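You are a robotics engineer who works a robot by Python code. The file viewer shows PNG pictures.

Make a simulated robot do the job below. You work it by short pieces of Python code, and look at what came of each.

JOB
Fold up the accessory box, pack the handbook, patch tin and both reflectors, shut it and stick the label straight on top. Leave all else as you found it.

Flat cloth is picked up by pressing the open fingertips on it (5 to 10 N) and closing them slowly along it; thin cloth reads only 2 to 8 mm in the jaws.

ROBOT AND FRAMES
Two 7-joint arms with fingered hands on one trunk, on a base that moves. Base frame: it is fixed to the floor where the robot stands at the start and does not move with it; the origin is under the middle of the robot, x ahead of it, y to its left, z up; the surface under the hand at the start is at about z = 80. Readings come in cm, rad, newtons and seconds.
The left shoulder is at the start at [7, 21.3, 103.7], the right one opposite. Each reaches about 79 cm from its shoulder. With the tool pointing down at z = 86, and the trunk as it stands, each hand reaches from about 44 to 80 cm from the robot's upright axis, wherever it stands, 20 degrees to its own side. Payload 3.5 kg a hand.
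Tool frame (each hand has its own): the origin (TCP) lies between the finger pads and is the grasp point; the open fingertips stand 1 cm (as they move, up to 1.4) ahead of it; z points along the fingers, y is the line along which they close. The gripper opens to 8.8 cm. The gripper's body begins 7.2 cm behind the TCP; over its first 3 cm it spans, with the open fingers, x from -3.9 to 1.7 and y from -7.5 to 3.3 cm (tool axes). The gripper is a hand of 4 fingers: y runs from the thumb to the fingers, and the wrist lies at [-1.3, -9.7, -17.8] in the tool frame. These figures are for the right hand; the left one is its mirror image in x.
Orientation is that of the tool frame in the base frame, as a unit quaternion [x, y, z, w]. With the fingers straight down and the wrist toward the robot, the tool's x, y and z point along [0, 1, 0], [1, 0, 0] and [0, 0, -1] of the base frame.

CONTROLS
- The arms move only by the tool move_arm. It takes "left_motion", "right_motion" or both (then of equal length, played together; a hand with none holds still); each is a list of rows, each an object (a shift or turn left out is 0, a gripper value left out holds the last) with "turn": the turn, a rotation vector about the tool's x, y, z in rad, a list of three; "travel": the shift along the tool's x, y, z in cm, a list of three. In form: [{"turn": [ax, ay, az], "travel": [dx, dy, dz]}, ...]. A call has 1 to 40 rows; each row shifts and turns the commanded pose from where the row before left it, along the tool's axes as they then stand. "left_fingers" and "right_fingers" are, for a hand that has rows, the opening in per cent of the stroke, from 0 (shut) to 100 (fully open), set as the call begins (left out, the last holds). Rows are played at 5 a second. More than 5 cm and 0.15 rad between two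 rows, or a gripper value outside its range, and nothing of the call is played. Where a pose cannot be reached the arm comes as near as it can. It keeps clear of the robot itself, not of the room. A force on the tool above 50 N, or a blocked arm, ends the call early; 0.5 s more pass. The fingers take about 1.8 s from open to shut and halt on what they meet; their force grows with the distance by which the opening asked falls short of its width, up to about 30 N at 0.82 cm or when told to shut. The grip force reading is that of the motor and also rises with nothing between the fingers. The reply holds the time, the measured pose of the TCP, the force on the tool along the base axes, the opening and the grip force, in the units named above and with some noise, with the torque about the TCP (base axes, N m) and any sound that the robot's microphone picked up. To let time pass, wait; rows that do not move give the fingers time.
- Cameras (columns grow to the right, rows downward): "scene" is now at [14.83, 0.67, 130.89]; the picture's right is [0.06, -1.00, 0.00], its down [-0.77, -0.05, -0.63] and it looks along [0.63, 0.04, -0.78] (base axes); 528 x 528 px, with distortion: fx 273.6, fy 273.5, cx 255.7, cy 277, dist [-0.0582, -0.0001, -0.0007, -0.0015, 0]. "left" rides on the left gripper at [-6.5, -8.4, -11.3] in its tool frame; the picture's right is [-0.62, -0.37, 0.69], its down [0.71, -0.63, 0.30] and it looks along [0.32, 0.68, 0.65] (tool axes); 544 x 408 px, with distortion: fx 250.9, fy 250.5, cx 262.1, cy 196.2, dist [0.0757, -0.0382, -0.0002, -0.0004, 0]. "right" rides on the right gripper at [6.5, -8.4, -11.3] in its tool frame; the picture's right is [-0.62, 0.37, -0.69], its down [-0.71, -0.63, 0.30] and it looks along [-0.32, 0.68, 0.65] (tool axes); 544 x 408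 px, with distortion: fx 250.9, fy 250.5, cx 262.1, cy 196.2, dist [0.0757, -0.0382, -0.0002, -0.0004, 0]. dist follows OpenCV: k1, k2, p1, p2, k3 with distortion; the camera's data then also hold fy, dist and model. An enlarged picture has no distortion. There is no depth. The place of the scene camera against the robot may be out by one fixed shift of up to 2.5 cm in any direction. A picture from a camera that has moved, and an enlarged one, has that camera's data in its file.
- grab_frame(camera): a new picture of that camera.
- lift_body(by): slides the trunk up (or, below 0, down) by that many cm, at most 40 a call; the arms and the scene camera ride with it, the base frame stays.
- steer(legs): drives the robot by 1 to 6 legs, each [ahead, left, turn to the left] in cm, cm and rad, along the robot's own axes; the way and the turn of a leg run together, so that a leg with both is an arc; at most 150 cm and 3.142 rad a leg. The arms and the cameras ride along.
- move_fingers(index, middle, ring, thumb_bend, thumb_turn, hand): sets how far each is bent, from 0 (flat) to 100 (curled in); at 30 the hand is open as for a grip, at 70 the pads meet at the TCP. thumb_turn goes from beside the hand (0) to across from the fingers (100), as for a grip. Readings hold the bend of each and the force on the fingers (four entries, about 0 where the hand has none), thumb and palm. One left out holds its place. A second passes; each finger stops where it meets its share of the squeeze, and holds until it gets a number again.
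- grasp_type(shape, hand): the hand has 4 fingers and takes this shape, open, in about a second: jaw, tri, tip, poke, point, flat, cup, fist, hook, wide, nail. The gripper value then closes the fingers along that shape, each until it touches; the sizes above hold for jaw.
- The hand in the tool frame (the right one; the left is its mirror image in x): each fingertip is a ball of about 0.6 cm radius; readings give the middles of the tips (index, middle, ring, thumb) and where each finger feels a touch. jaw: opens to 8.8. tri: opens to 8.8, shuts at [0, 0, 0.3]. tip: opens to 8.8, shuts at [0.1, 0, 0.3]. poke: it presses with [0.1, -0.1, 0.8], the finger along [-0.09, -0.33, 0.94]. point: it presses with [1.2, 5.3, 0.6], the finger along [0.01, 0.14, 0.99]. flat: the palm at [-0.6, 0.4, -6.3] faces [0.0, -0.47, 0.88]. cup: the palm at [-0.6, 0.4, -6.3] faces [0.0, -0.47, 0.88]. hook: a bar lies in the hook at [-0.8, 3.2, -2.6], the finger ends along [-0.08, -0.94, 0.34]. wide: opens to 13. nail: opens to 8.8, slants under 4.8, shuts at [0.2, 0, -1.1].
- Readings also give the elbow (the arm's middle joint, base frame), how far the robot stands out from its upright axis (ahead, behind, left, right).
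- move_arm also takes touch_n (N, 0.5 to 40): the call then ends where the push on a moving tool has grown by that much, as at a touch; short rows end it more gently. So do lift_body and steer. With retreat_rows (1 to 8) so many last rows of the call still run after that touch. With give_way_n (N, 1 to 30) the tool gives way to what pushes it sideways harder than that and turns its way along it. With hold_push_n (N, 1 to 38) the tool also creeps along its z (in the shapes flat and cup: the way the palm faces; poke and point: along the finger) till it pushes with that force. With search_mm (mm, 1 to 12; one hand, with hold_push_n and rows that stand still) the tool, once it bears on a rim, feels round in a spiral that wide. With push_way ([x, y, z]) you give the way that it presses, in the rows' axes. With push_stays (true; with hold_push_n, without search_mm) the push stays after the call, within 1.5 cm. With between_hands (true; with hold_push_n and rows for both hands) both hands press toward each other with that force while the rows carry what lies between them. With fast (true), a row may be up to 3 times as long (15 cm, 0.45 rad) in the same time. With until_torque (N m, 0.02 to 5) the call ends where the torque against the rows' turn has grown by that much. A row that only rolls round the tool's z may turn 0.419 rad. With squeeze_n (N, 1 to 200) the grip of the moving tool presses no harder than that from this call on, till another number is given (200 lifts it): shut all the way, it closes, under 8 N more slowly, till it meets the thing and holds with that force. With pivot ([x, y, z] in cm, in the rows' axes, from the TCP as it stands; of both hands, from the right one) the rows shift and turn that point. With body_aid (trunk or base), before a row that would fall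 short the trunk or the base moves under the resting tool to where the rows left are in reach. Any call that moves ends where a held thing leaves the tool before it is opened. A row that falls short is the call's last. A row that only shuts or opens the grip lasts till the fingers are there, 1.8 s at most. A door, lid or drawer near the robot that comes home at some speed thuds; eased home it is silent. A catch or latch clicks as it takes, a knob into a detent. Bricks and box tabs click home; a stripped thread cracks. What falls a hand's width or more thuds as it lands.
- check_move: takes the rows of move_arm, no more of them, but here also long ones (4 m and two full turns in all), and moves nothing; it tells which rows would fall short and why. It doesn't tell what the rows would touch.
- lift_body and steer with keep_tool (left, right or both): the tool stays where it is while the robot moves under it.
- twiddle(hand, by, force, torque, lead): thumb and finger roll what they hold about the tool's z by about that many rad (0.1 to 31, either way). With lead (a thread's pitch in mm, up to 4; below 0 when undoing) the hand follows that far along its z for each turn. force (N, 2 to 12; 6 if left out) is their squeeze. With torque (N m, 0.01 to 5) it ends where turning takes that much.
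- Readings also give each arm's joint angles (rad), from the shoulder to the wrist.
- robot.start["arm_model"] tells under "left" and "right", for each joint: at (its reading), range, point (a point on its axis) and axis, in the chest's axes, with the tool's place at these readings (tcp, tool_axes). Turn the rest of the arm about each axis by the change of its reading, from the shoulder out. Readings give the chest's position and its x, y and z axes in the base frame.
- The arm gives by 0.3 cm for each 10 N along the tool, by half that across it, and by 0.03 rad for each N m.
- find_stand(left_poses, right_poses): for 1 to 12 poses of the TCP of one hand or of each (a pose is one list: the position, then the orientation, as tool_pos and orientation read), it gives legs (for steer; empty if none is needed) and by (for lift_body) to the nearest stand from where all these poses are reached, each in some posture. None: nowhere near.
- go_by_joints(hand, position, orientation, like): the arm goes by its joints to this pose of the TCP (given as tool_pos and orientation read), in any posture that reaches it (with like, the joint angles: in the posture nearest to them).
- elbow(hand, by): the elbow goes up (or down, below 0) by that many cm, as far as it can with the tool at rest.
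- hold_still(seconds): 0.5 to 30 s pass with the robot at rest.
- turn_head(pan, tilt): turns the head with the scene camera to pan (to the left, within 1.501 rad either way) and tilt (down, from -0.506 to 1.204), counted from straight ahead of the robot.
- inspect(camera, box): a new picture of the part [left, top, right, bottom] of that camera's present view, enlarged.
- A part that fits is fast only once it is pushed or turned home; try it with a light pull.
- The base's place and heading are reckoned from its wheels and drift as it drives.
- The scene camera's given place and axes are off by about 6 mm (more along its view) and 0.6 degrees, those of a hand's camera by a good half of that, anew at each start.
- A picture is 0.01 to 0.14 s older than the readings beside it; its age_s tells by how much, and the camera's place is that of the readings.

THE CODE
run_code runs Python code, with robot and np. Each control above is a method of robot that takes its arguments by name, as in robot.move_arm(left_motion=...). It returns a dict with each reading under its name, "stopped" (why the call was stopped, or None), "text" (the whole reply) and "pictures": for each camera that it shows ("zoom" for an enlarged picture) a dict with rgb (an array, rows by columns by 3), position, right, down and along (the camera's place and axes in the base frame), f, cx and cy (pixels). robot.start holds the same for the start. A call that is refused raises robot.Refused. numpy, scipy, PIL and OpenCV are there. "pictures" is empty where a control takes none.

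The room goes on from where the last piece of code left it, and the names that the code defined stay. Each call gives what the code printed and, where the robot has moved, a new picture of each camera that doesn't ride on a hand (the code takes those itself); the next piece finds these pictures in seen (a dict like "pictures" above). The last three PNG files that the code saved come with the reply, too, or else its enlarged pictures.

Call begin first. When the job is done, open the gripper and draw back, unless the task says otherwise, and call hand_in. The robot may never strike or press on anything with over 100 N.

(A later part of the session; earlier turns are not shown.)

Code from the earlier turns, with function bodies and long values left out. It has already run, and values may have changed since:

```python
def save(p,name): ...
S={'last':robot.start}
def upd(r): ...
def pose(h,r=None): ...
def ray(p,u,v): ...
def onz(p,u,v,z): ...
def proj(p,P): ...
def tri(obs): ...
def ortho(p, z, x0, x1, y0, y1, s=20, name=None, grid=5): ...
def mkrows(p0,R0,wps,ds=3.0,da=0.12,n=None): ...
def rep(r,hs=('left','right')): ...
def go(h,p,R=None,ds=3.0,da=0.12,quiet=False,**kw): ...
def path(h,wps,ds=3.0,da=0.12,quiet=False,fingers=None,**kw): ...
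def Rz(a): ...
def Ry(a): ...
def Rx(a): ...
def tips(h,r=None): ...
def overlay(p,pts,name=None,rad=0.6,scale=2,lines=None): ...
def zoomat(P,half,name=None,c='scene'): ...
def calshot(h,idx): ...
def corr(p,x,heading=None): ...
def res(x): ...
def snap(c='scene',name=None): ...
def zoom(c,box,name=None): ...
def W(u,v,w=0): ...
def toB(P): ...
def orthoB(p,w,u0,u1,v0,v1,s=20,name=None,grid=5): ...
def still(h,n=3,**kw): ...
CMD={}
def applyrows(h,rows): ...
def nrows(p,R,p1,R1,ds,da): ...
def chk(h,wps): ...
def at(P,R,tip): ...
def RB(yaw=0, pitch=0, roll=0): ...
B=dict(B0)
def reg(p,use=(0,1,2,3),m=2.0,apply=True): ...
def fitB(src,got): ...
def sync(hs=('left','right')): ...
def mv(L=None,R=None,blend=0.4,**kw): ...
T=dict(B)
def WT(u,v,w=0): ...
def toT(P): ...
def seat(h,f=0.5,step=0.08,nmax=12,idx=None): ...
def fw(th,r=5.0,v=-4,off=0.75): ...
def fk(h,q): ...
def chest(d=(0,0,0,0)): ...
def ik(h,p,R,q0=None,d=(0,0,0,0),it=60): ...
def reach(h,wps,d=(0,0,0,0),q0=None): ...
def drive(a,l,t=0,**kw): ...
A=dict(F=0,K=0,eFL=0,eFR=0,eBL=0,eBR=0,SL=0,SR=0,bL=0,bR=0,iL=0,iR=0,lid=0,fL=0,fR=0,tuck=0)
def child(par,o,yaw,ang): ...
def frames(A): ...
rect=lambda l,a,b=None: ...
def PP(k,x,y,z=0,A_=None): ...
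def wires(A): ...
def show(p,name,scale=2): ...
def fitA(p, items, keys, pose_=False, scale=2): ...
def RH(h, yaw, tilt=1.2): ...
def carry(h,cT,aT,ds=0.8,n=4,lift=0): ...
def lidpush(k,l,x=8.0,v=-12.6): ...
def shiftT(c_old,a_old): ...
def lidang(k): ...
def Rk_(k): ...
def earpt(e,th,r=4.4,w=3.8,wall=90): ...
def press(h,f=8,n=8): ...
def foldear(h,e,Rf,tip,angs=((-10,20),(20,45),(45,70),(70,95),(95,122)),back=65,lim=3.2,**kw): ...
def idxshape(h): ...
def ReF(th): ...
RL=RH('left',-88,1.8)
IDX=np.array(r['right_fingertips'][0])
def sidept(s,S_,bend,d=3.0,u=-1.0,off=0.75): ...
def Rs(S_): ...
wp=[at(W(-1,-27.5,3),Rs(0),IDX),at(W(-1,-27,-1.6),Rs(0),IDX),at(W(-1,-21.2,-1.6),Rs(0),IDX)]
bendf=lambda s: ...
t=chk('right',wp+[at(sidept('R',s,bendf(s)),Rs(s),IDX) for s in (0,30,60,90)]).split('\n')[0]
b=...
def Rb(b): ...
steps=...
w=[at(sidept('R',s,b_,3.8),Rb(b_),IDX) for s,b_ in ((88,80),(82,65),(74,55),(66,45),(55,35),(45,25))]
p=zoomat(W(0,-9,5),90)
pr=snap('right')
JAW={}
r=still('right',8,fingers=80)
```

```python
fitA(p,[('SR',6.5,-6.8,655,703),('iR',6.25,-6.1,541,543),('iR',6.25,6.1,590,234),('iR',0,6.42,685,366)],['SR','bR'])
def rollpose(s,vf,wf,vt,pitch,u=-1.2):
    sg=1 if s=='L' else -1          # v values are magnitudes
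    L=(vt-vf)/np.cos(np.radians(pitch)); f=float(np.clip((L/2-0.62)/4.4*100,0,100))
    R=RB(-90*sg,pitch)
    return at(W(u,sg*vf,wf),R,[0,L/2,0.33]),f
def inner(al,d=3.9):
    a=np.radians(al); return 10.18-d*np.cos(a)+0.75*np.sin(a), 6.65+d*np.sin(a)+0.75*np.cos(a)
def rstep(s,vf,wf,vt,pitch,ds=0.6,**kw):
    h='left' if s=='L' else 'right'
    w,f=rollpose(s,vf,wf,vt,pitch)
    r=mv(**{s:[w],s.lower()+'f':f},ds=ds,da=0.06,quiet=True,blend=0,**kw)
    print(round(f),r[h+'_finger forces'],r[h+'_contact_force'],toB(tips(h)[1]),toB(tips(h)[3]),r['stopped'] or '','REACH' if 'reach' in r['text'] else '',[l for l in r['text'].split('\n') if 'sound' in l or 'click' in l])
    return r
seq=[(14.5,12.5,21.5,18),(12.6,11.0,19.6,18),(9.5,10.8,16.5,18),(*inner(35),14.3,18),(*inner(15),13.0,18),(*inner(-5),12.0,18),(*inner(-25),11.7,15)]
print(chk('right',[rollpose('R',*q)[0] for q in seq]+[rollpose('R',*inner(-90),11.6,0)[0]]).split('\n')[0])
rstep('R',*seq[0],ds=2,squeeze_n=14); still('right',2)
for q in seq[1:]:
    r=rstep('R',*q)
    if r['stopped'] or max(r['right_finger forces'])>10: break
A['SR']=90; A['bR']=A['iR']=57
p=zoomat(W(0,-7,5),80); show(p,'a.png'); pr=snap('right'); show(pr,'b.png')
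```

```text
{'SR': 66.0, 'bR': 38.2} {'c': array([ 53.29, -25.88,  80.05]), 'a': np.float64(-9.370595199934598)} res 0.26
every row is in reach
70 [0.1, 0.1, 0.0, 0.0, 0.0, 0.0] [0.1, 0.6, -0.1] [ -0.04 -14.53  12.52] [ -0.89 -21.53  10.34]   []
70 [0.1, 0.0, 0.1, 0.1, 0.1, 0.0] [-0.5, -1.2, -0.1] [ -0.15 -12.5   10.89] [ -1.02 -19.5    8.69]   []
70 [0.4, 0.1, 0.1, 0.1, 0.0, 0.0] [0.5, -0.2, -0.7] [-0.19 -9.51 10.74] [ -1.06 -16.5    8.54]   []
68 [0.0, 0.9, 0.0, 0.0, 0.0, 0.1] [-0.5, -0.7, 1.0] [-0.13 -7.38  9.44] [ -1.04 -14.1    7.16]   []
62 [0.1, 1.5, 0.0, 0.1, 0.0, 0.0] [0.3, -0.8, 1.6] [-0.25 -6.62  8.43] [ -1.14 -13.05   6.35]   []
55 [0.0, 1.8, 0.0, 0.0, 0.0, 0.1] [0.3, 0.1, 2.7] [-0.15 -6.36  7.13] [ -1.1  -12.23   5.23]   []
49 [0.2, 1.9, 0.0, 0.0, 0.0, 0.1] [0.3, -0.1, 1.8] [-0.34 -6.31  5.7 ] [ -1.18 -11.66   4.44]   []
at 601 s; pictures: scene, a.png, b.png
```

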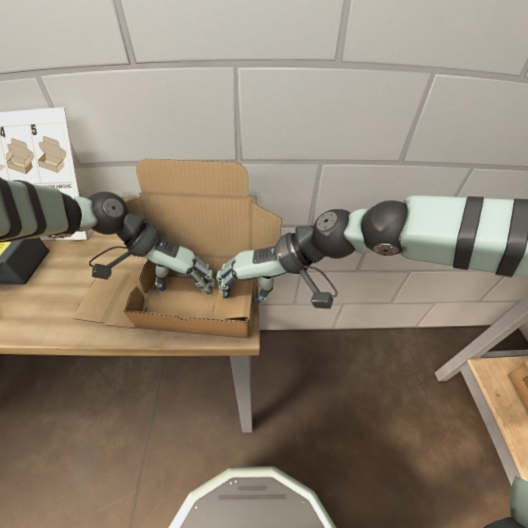

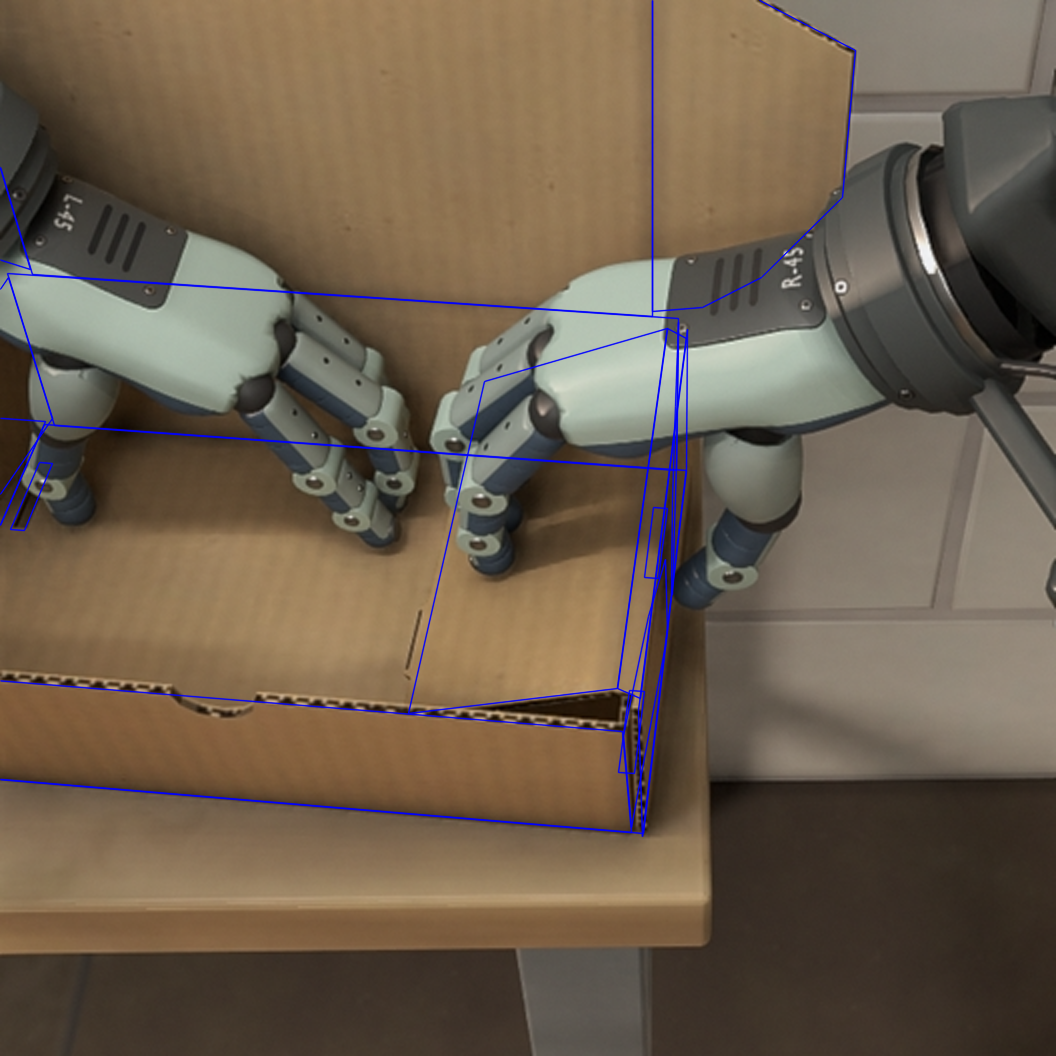

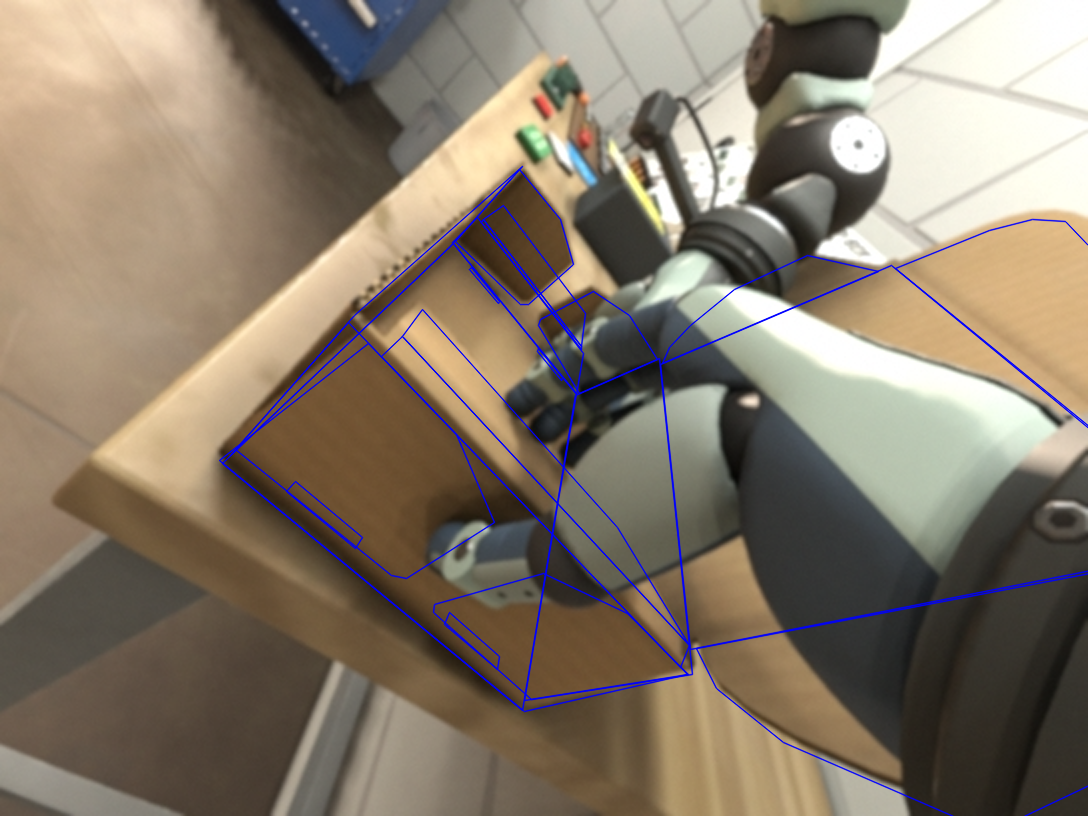

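```python
for al,pit in ((-40,12),(-53,8),(-65,5),(-75,3),(-83,1),(-90,0)):
    r=rstep('R',*inner(al),11.62,pit)
    if r['stopped'] or max(r['right_finger forces'])>12: break
print(r['text'][-500:])
A['bR']=A['iR']=(90-al)/2
p=zoomat(W(0,-8,4),55); show(p,'a.png'); save(p,'b.png')
```

```text
43 [1.1, 0.6, 0.2, 0.0, 3.6, 0.1] [-0.2, -2.2, 4.3] [-0.01 -6.79  4.68] [ -1.05 -11.56   3.86]   []
36 [2.2, 0.9, 0.0, 0.1, 6.7, 0.0] [-1.2, -2.3, 3.9] [ 0.01 -7.52  4.09] [ -1.04 -11.43   3.53]   []
29 [2.6, 0.7, 0.0, 0.0, 9.9, 0.0] [-0.7, -6.6, 3.6] [-0.13 -8.26  3.56] [ -1.01 -11.46   3.35]   []
22 [6.3, 2.6, 0.7, 0.0, 11.7, 0.0] [-0.4, -2.7, 7.4] [-0.24 -8.46  3.39] [ -1.1  -11.43   3.36]   []
16 [7.4, 2.8, 2.3, 0.1, 10.7, 0.1] [0.5, 0.0, 8.3] [-0.13 -8.42  3.37] [ -1.13 -11.47   3.42]   []
11 [9.5, 3.5, 3.0, 0.0, 9.1, 0.1] [1.6, 4.8, 8.6] [-0.03 -8.47  3.31] [ -1.01 -11.38   3.45]   []
37], [-2.22, 1.03, 0.11], [-0.02, -0.91, 0.17]]
right_joint angles: [2.229, 0.403, 0.897, 1.812, 0.316, -0.469, -1.36]
right_elbow: [33.3, -65.71, 113.98]
right joints allow a turn about the tool's z of: [2.269, -2.094]
trunk travel left (down, up): [-54.9, 29.1]
robot x, y, heading: [5.1, -33.1, -0.062]
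stands out: [57.8, 26.5, 34.1, 37.9]
chest position: [5.01, -33.06, 98.53]
chest axes: [[0.998, -0.0637, -0.0013], [0.0637, 0.998, -0.0007], [0.0014, 0.0006, 1.0]]
head pan, tilt: [-0.002, 0.85]
at 608 s; pictures: scene, a.png, b.png
```

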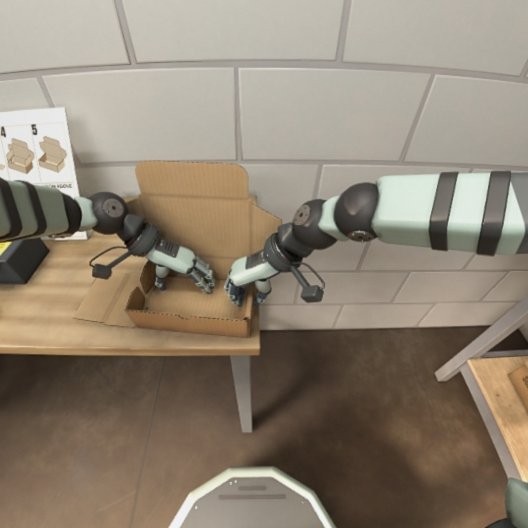

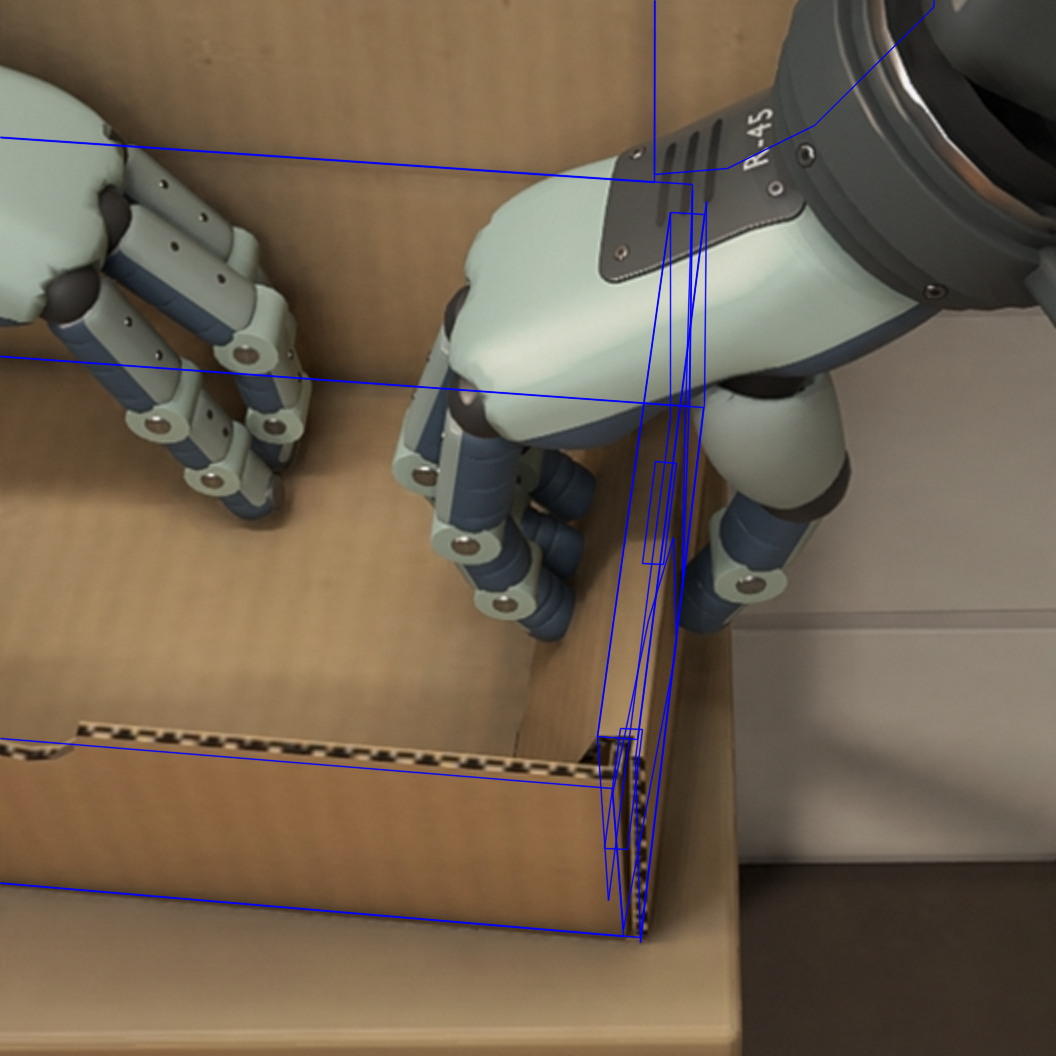

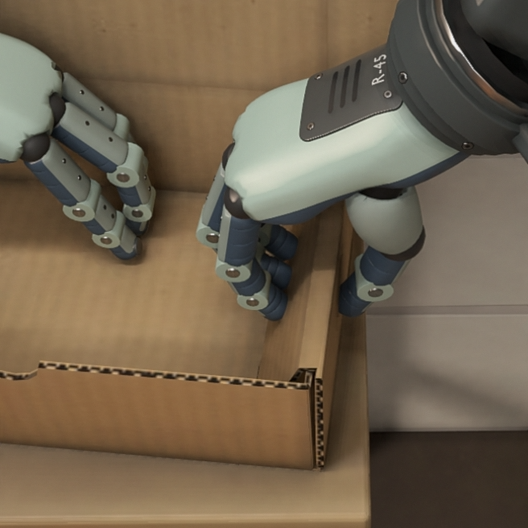

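```python
def info(h,r=None):
    r=r or S['last']
    print(h,r[h+'_width'],r[h+'_finger forces'],r[h+'_contact_force'],toB(tips(h,r)[1]),toB(tips(h,r)[3]),r['stopped'] or '','REACH' if 'out of reach' in r['text'] else '',[l for l in r['text'].split('\n') if 'sound' in l.lower() or 'click' in l.lower() or 'thud' in l.lower()])
def nudge(h,du,dv,dw,**kw):
    K_='L' if h=='left' else 'R'; kw.setdefault('ds',0.3)
    r=mv(**{K_:[(CMD[h][0]+Rz(B['a'])@np.array([du,dv,dw]),None)]},quiet=True,blend=0,**kw); info(h); return r
nudge('right',0,0.1,0.3)
nudge('right',0,0,0.15)
r=still('right',5,fingers=0,squeeze_n=22); info('right')
r=still('right',5,fingers=0,squeeze_n=30); info('right')
p=zoomat(W(0,-8,4),55); show(p,'a.png'); save(p,'b.png')
```

```text
right 2.19 [9.2, 2.6, 2.5, 0.0, 8.7, 0.0] [2.0, 4.5, 5.3] [-0.03 -8.52  3.32] [ -1.01 -11.43   3.46]   []
right 2.19 [8.7, 2.5, 2.3, 0.1, 8.5, 0.0] [1.4, 5.3, 3.2] [-0.18 -8.44  3.41] [ -1.16 -11.34   3.56]   []
right 1.78 [12.2, 6.0, 2.7, 0.0, 17.4, 0.0] [1.8, 3.0, 3.6] [-0.23 -8.66  3.33] [ -1.05 -11.34   3.43]   []
right 1.31 [16.3, 7.7, 2.0, 0.0, 24.5, 0.1] [1.4, 0.8, 5.7] [-0.12 -9.04  3.39] [ -1.14 -11.58   3.45]   []
at 614 s; pictures: scene, a.png, b.png
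```

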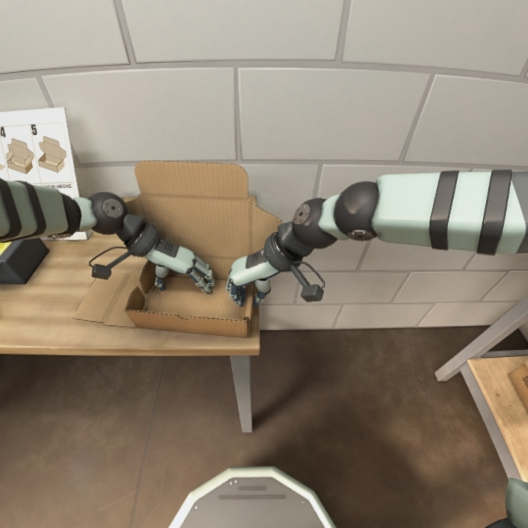

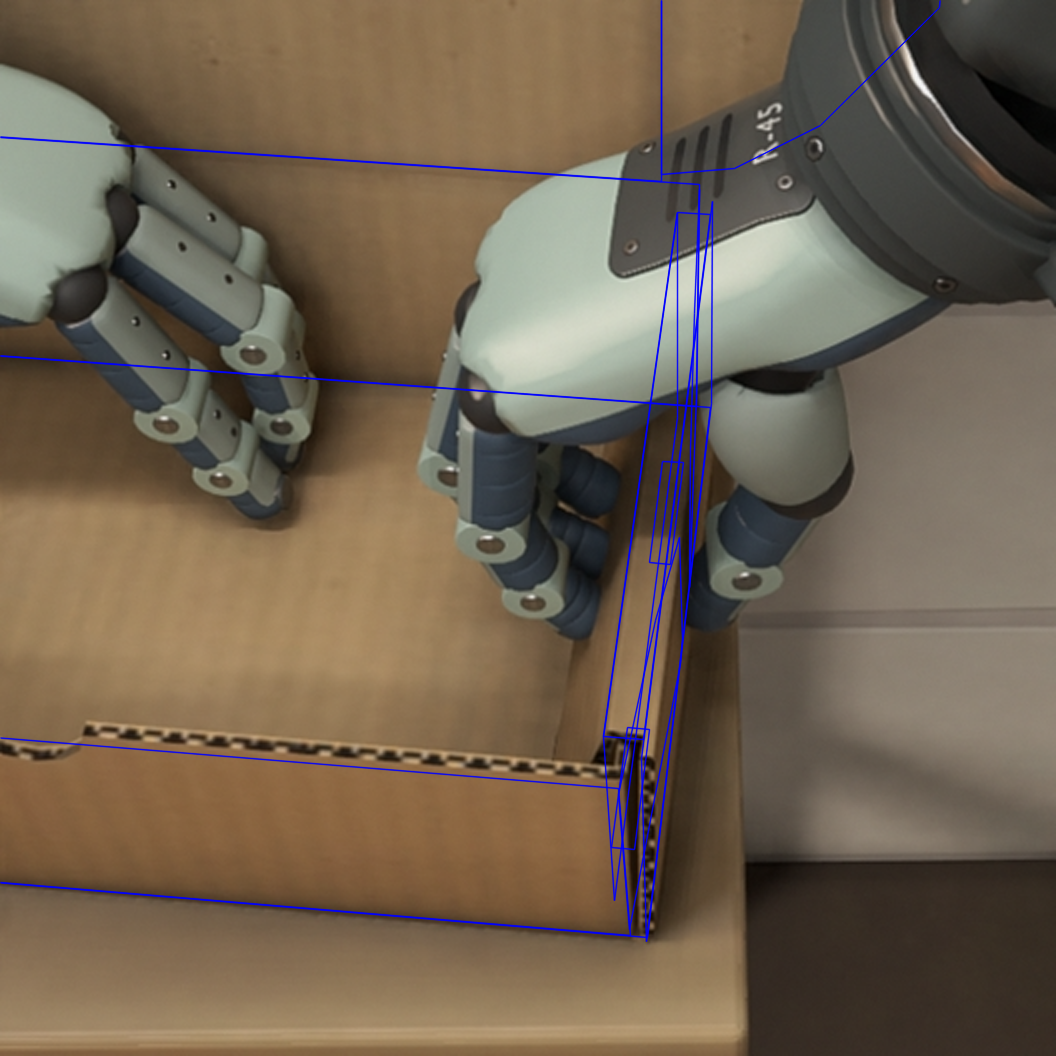

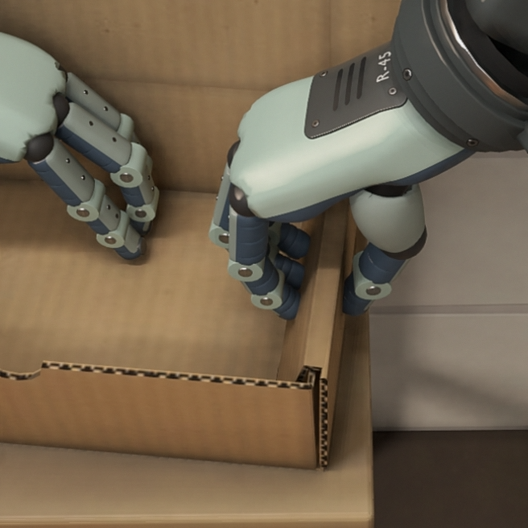

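```python
nudge('right',0,-0.05,0.2)
nudge('right',0,-0.05,0.15)
r=still('right',6,fingers=0,squeeze_n=200); info('right')
print(r['left_finger forces'],r['left_contact_force'])
p=zoomat(W(0,-8,4),55); show(p,'a.png'); save(p,'b.png')
```

```text
right 1.1 [13.3, 4.9, 1.9, 0.1, 22.0, 0.0] [2.1, -1.1, 0.9] [-0.24 -9.47  3.52] [ -1.07 -11.45   3.58]   []
right 0.73 [14.7, 6.2, 1.6, 0.0, 23.9, 0.1] [0.4, -1.6, 0.6] [-0.32 -9.62  3.38] [ -1.28 -11.26   3.49]   []
right 0.73 [14.9, 5.8, 1.8, 0.0, 25.1, 0.0] [-0.1, -2.8, 0.6] [-0.31 -9.59  3.39] [ -1.29 -11.32   3.57]   []
[0.1, 6.1, 0.1, 0.0, 8.9, 0.0] [-1.4, 1.9, 14.5]
at 619 s; pictures: scene, a.png, b.png
```

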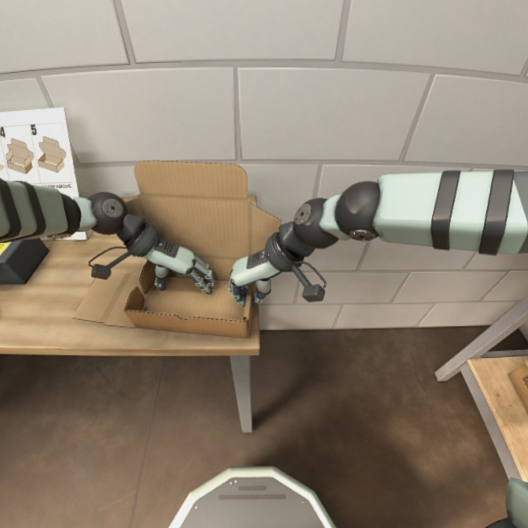

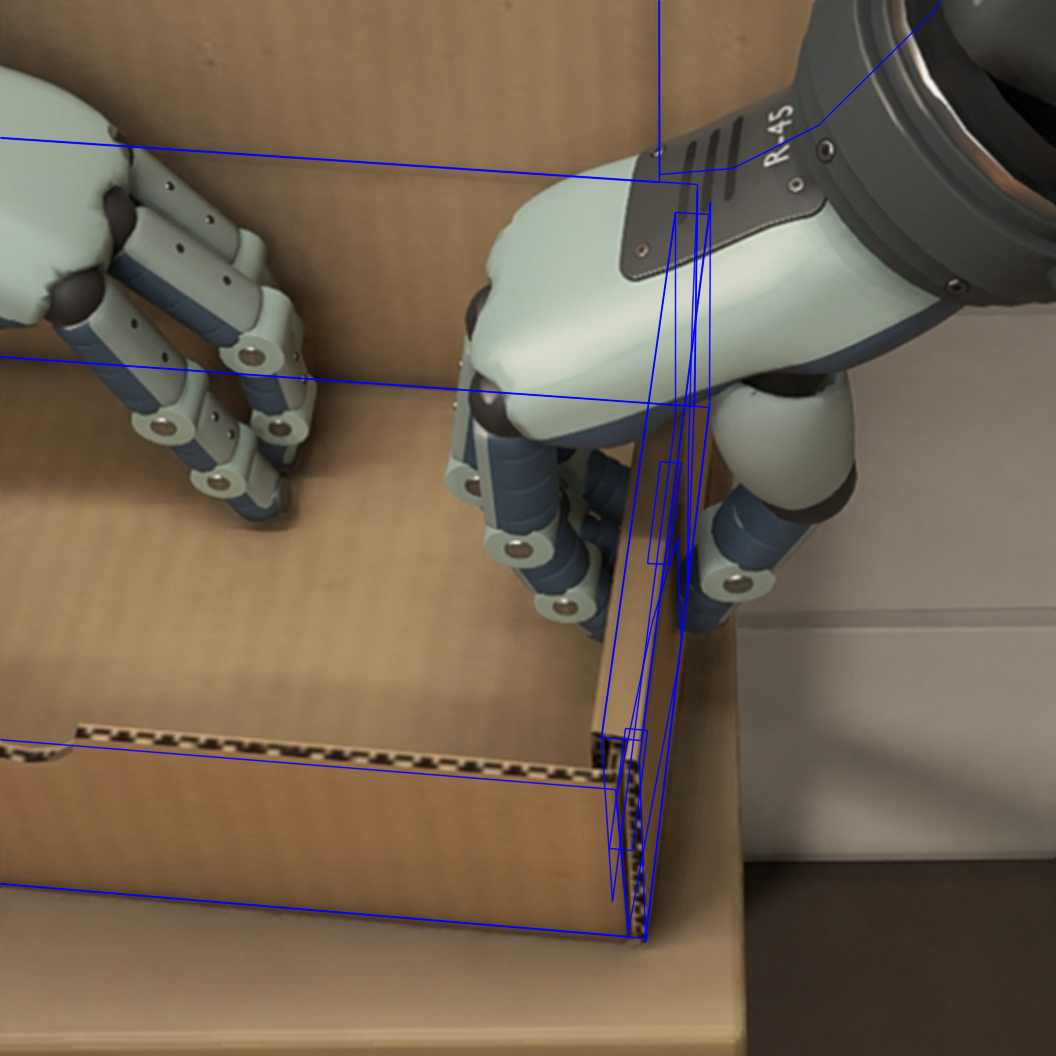

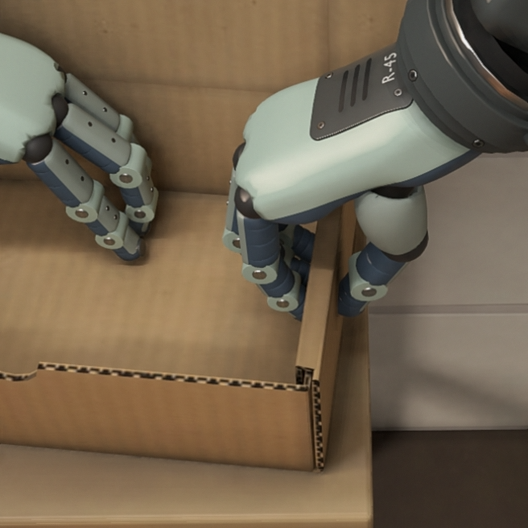

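```python
KN=set(k for k in S['last'].keys())
def extra(r):
    for l in r['text'].split('\n'):
        if l.split(':')[0] not in robot.start and 'joints allow' not in l: print('   >>',l)
r=nudge('right',0,-0.05,-0.25); extra(r)
r=nudge('right',0,0,-0.25); extra(r)
pl=zoomat(W(0,-10,0.5),60,'a.png',c='left'); snap('left','b.png')
```

```text
right 0.74 [14.7, 6.2, 1.6, 0.1, 26.2, 0.0] [-1.1, -3.2, 0.3] [-0.27 -9.68  3.35] [ -1.13 -11.39   3.56]   []
   >> left_still pressing with: 14
   >> left_touch: [-, [0.66, 5.17, 0.94], -, [-0.4, -5.43, 0.66]]
   >> right_touch: [[0.46, 0.5, 0.25], [-0.92, 0.53, 0.23], [-2.19, 0.44, -0.13], [0.02, -0.48, 0.1]]
right 0.76 [15.2, 7.0, 2.1, 0.0, 27.4, 0.0] [-2.3, -3.7, 2.2] [-0.18 -9.64  3.38] [ -1.12 -11.37   3.5 ]   []
   >> left_still pressing with: 14
   >> left_touch: [-, [0.76, 5.13, 0.91], -, [-0.32, -5.34, 0.65]]
   >> right_touch: [[0.41, 0.49, 0.22], [-1.03, 0.48, 0.2], [-2.25, 0.49, -0.1], [0.04, -0.51, 0.14]]
at 623 s; pictures: scene, a.png, b.png
```

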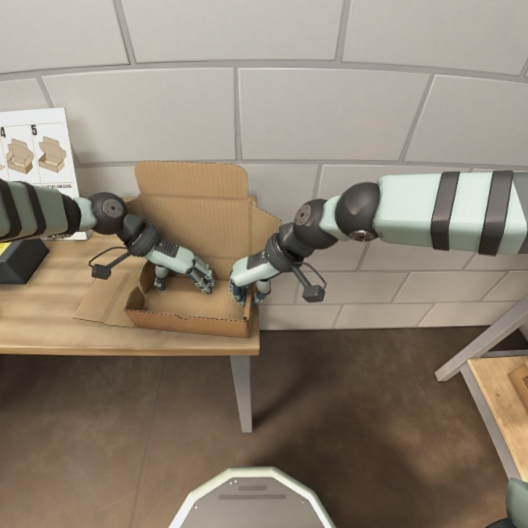

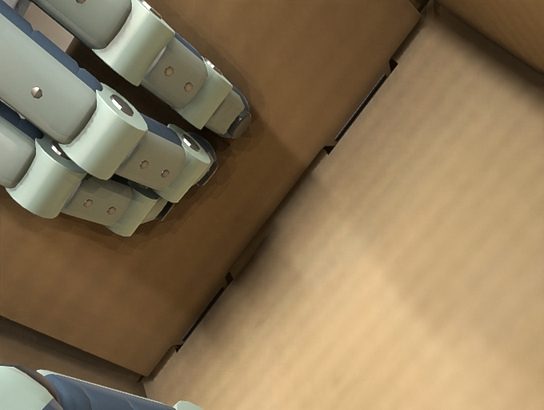

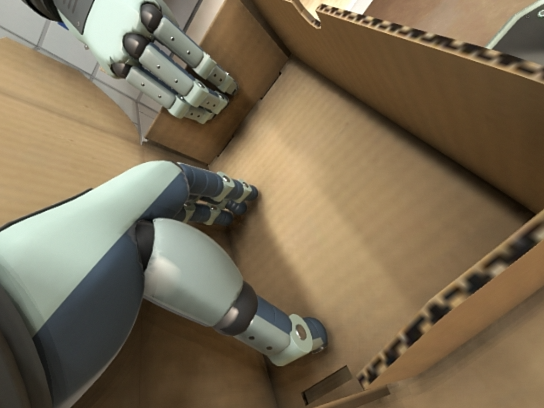

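```python
LOG=[]
def upd(r):
    S['last']=r
    for l in r['text'].split('\n'):
        k=l.split(':')[0]
        if k not in robot.start and not any(w in l for w in ('joints allow','_touch','still pressing','out of reach','stopped in','mean')):
            LOG.append((r['time_s'],l)); print('   >>',r['time_s'],l)
    return r
r=nudge('right',0,0,-0.2)
r=still('right',4,squeeze_n=10,fingers=0); info('right')
r=still('right',4,fingers=14); info('right')
r=still('right',4,fingers=25); info('right')
r=still('right',4,fingers=45); info('right')
mv(R=[(CMD['right'][0]+[0,0,7],None),(W(-3,-24,13),RB(80))],quiet=True)
pl=zoomat(W(0,-10,1.5),75,'a.png',c='left')
A['SR']=90; A['bR']=A['iR']=90
p=zoomat(W(0,-8,4),55,'b.png'); snap('right','c.png')
```

```text
right 0.77 [15.4, 6.3, 3.1, 0.0, 28.4, 0.0] [-2.4, -3.8, 6.1] [-0.18 -9.63  3.36] [ -1.12 -11.36   3.48]   []
   >> 626.7 heard: click, click
right 0.86 [4.4, 1.1, 1.0, 0.1, 9.0, 0.1] [-0.9, -2.4, 5.7] [-0.05 -9.57  3.36] [ -1.1  -11.31   3.39]   ['heard: click, click']
   >> 628.7 heard: click, click
right 1.13 [0.0, 0.1, 0.1, 0.0, 0.3, 0.0] [1.3, 0.3, 0.0] [-0.16 -9.45  3.21] [ -1.16 -11.68   3.48]   ['heard: click, click']
right 2.29 [0.0, 0.0, 0.1, 0.0, 0.0, 0.0] [-0.8, 0.9, -0.1] [-0.23 -8.84  3.36] [ -1.19 -12.19   3.39]   []
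right 3.88 [0.0, 0.0, 0.0, 0.1, 0.1, 0.0] [0.0, -1.0, 0.5] [-0.31 -7.94  3.31] [ -1.21 -13.02   3.51]   []
at 635 s; pictures: scene, a.png, b.png, c.png
```

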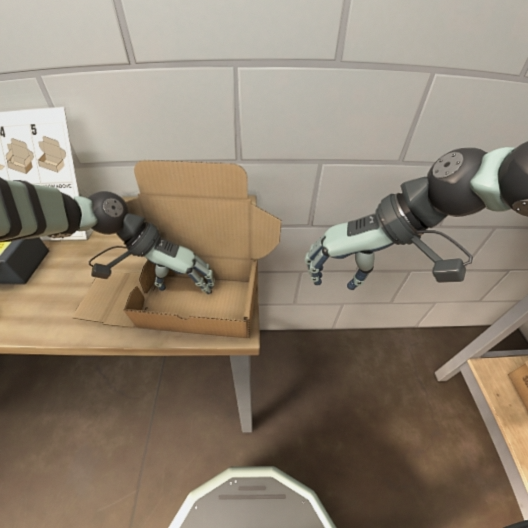

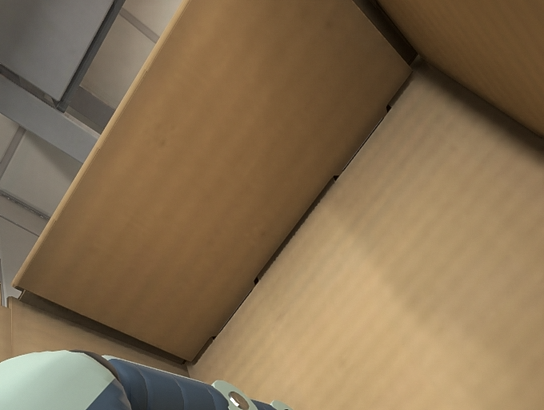

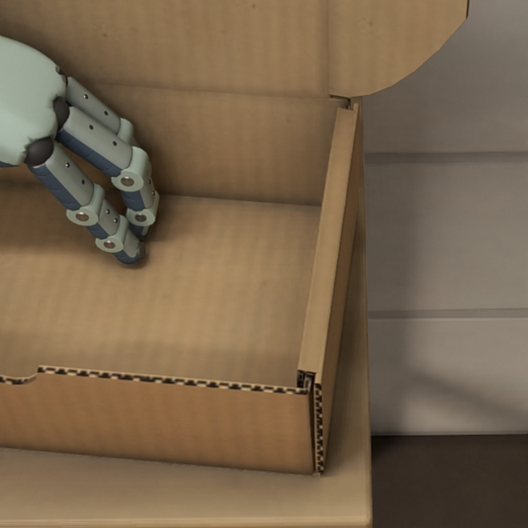

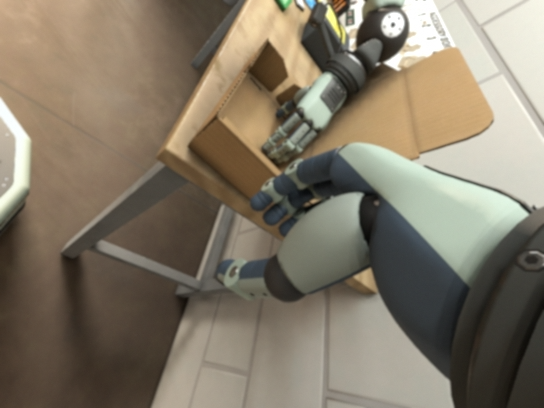

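```python
A['eFR']=A['eBR']=90; A['F']=86
mv(L=[(W(2.6,3.6,2.0),RL),(W(-0.5,3.4,2.5),RL),(W(-1.5,3.4,10.5),RL),(W(-3,32,13),RB(-80))],ds=2.5,quiet=True)
def idxshape(h):
    for i in range(3): upd(robot.move_fingers(index=0,middle=100,ring=100,thumb_bend=30,thumb_turn=50,hand=h))
    upd(robot.move_fingers(index=0,middle=100,ring=100,thumb_bend=100,thumb_turn=100,hand=h)); upd(robot.move_fingers(index=0,hand=h)); r=upd(robot.hold_still(seconds=1)); print(r[h+'_fingertips'],r[h+'_bend'])
    return np.array(r[h+'_fingertips'][0])
IDXL=idxshape('left')
RG=RB(90)
mv(R=[(W(-1.2,-10.53,11),RG),(W(-1.2,-10.53,4.0),RG)],ds=2,rf=45)
r=still('right',8,fingers=0,squeeze_n=25); info('right')
print(toT(B['c']),B['a']-T['a'])
carry('right',(-6.5,-8.5),0)
p=zoomat(W(0,2,4),130); reg(p,use=(0,1),apply=False); show(p,'a.png')
```

```text
[[-1.07, 8.04, -2.01], [0.77, -0.61, -4.8], [2.1, -0.84, -5.31], [-0.9, 3.05, -2.84]] [0.0, 100.0, 100.0, 100.0, 93.0]
right pos [ 50.46 -36.09  84.07] q [0.081, 0.997, -0.001, -0.001] F [ 1.2 -0.5  0.7] w 3.89 ff [0.0, 0.1, 0.1, 0.0, 0.0, 0.1]
   err right [ 0.07 -0.01  0.02] B [ -1.13 -10.53   4.02]
right 0.28 [14.1, 5.8, 2.7, 0.0, 22.8, 0.1] [0.1, 0.2, -0.9] [-0.18 -9.86  3.87] [ -1.28 -11.39   3.76]   []
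[ -8.06 -12.16   0.  ] -6.052350004725555
right pos [ 53.28 -32.75  84.01] q [0.027, 1.0, 0.0, -0.003] F [-0.8 -0.5  2.2] w 0.21 ff [15.0, 6.8, 2.2, 0.1, 24.8, 0.0]
   err right [-0.    0.02 -0.05] B [ -1.17 -10.51   3.96]
slot 0 0.5 [-0.7   0.95]
slot 1 0.12 [ 1.05 -1.35]
at 657 s; pictures: scene, a.png
```

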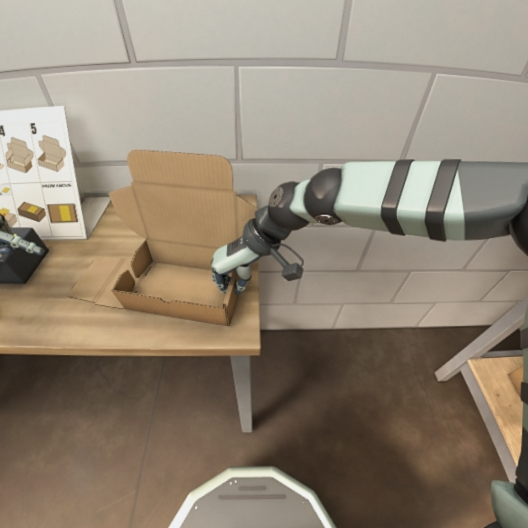

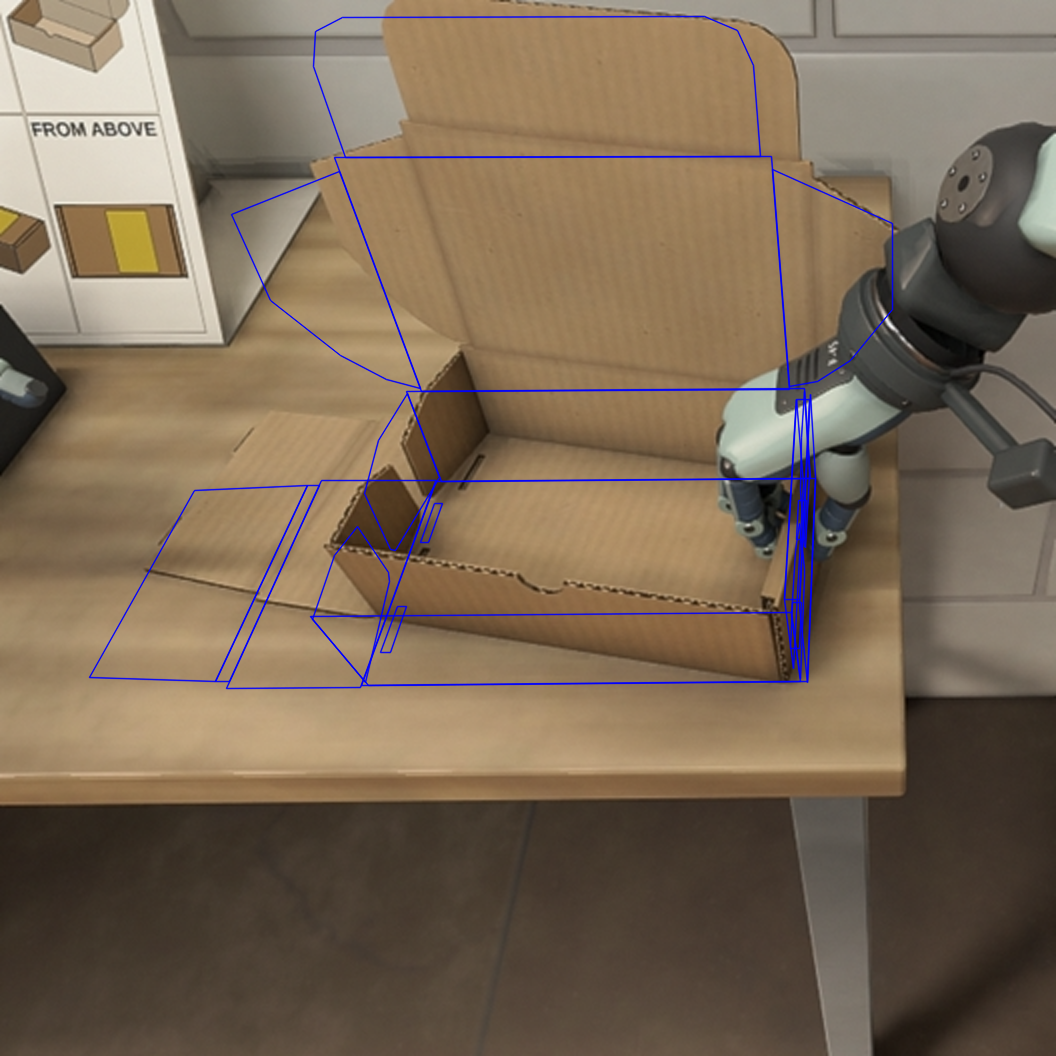

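```python
p=zoomat(W(0,-9,4),50,'a.png')
r=still('right',4,squeeze_n=6,fingers=0); info('right')
r=still('right',4,fingers=20); info('right')
r=still('right',4,fingers=45); info('right')
mv(R=[(CMD['right'][0]+[0,0,7],None),(W(-4,-24,13),RB(80))],quiet=True)
p=zoomat(W(0,2,4),130); show(p,'b.png'); zoomat(W(0,-9,4),50,'c.png')
```

```text
right 0.41 [4.7, 1.8, 0.9, 0.1, 7.7, 0.0] [0.7, -1.1, 2.5] [-0.2  -9.71  3.74] [ -1.11 -11.37   3.73]   []
right 1.58 [0.1, 0.0, 0.1, 0.0, 0.0, 0.0] [0.4, -0.5, 0.8] [-0.27 -9.04  3.65] [ -1.16 -11.94   3.72]   []
right 3.76 [0.1, 0.0, 0.0, 0.0, 0.1, 0.0] [0.6, -0.6, -0.9] [-0.2  -7.76  3.54] [ -1.09 -12.97   3.62]   []
at 664 s; pictures: scene, a.png, b.png, c.png
```

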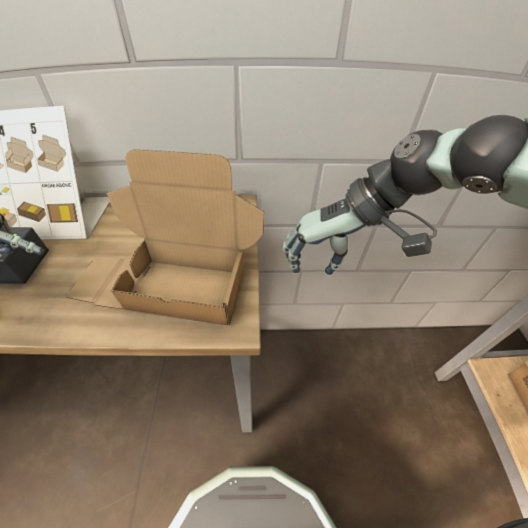

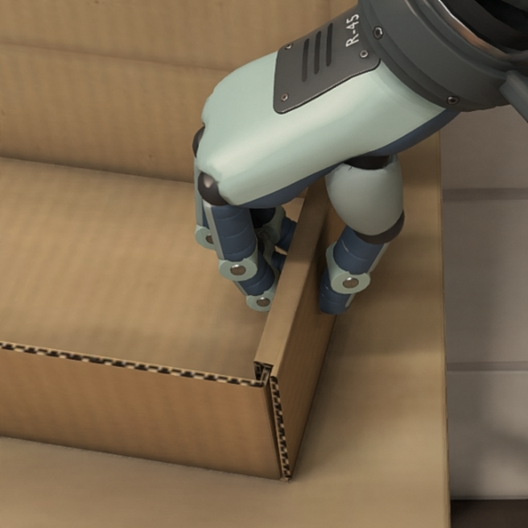

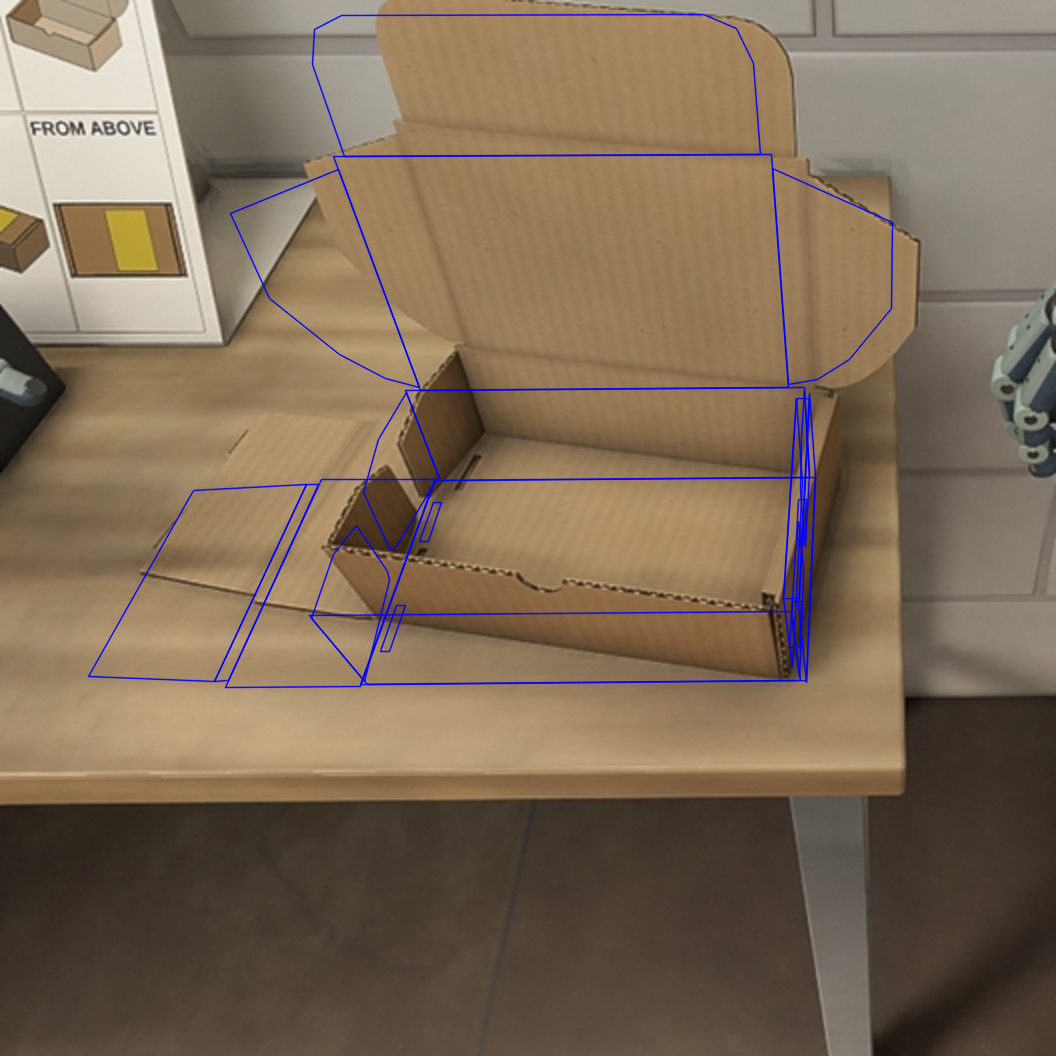

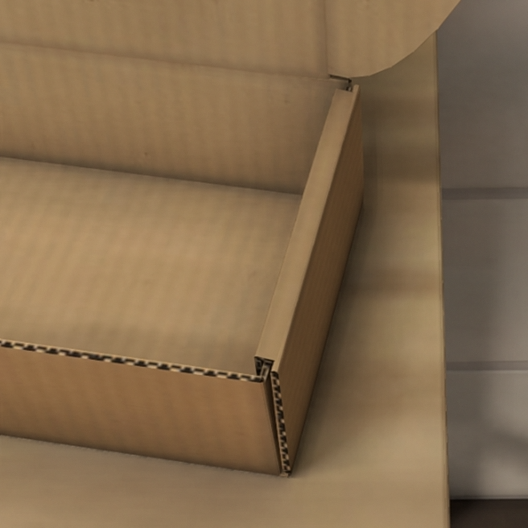

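```python
B['a']-=11; B['c']=W(2,0)
fitA(p,[('floor',3.5,10.2,469,472),('iL',6.25,6.1,141,573),('floor',-6.8,-10.88,787,680),('floor',6.53,10.4,484,432),('F',6.55,0,540,576),('F',6.55,-10.55,327,546),('K',6.45,10.55,458,346),('lid',13.03,9.75,394,120),('lid',13.03,-9.75,808,158)],['F','K','lid'],pose_=True)
show(p,'a.png')
RG=RB(0)
wp=[(W(-8,-8,13),RB(30)),(W(-7,4.5,11),RG),(W(-7,4.5,4.9),RG)]
print(chk('right',wp).split('\n')[0])
```

```text
{'F': 85.8, 'K': 85.4, 'lid': 0.8} {'c': array([ 57.09, -22.8 ,  80.05]), 'a': np.float64(-13.27435083779006)} res 0.21
right hand would fall short: row 2, 3 (row 2: the arm would meet the robot's body; short by 6.8 cm and 0.279 rad; no clear posture reaches the last pose from here; it does with the base 0.0 cm ahead and 10.0 to the left; it does with the tool turned by [0.14, -0.227, 0.0] rad about the base axes; with body_aid the robot looks for a place from which the rows are in reach)
at 664 s; pictures: scene, a.png
```

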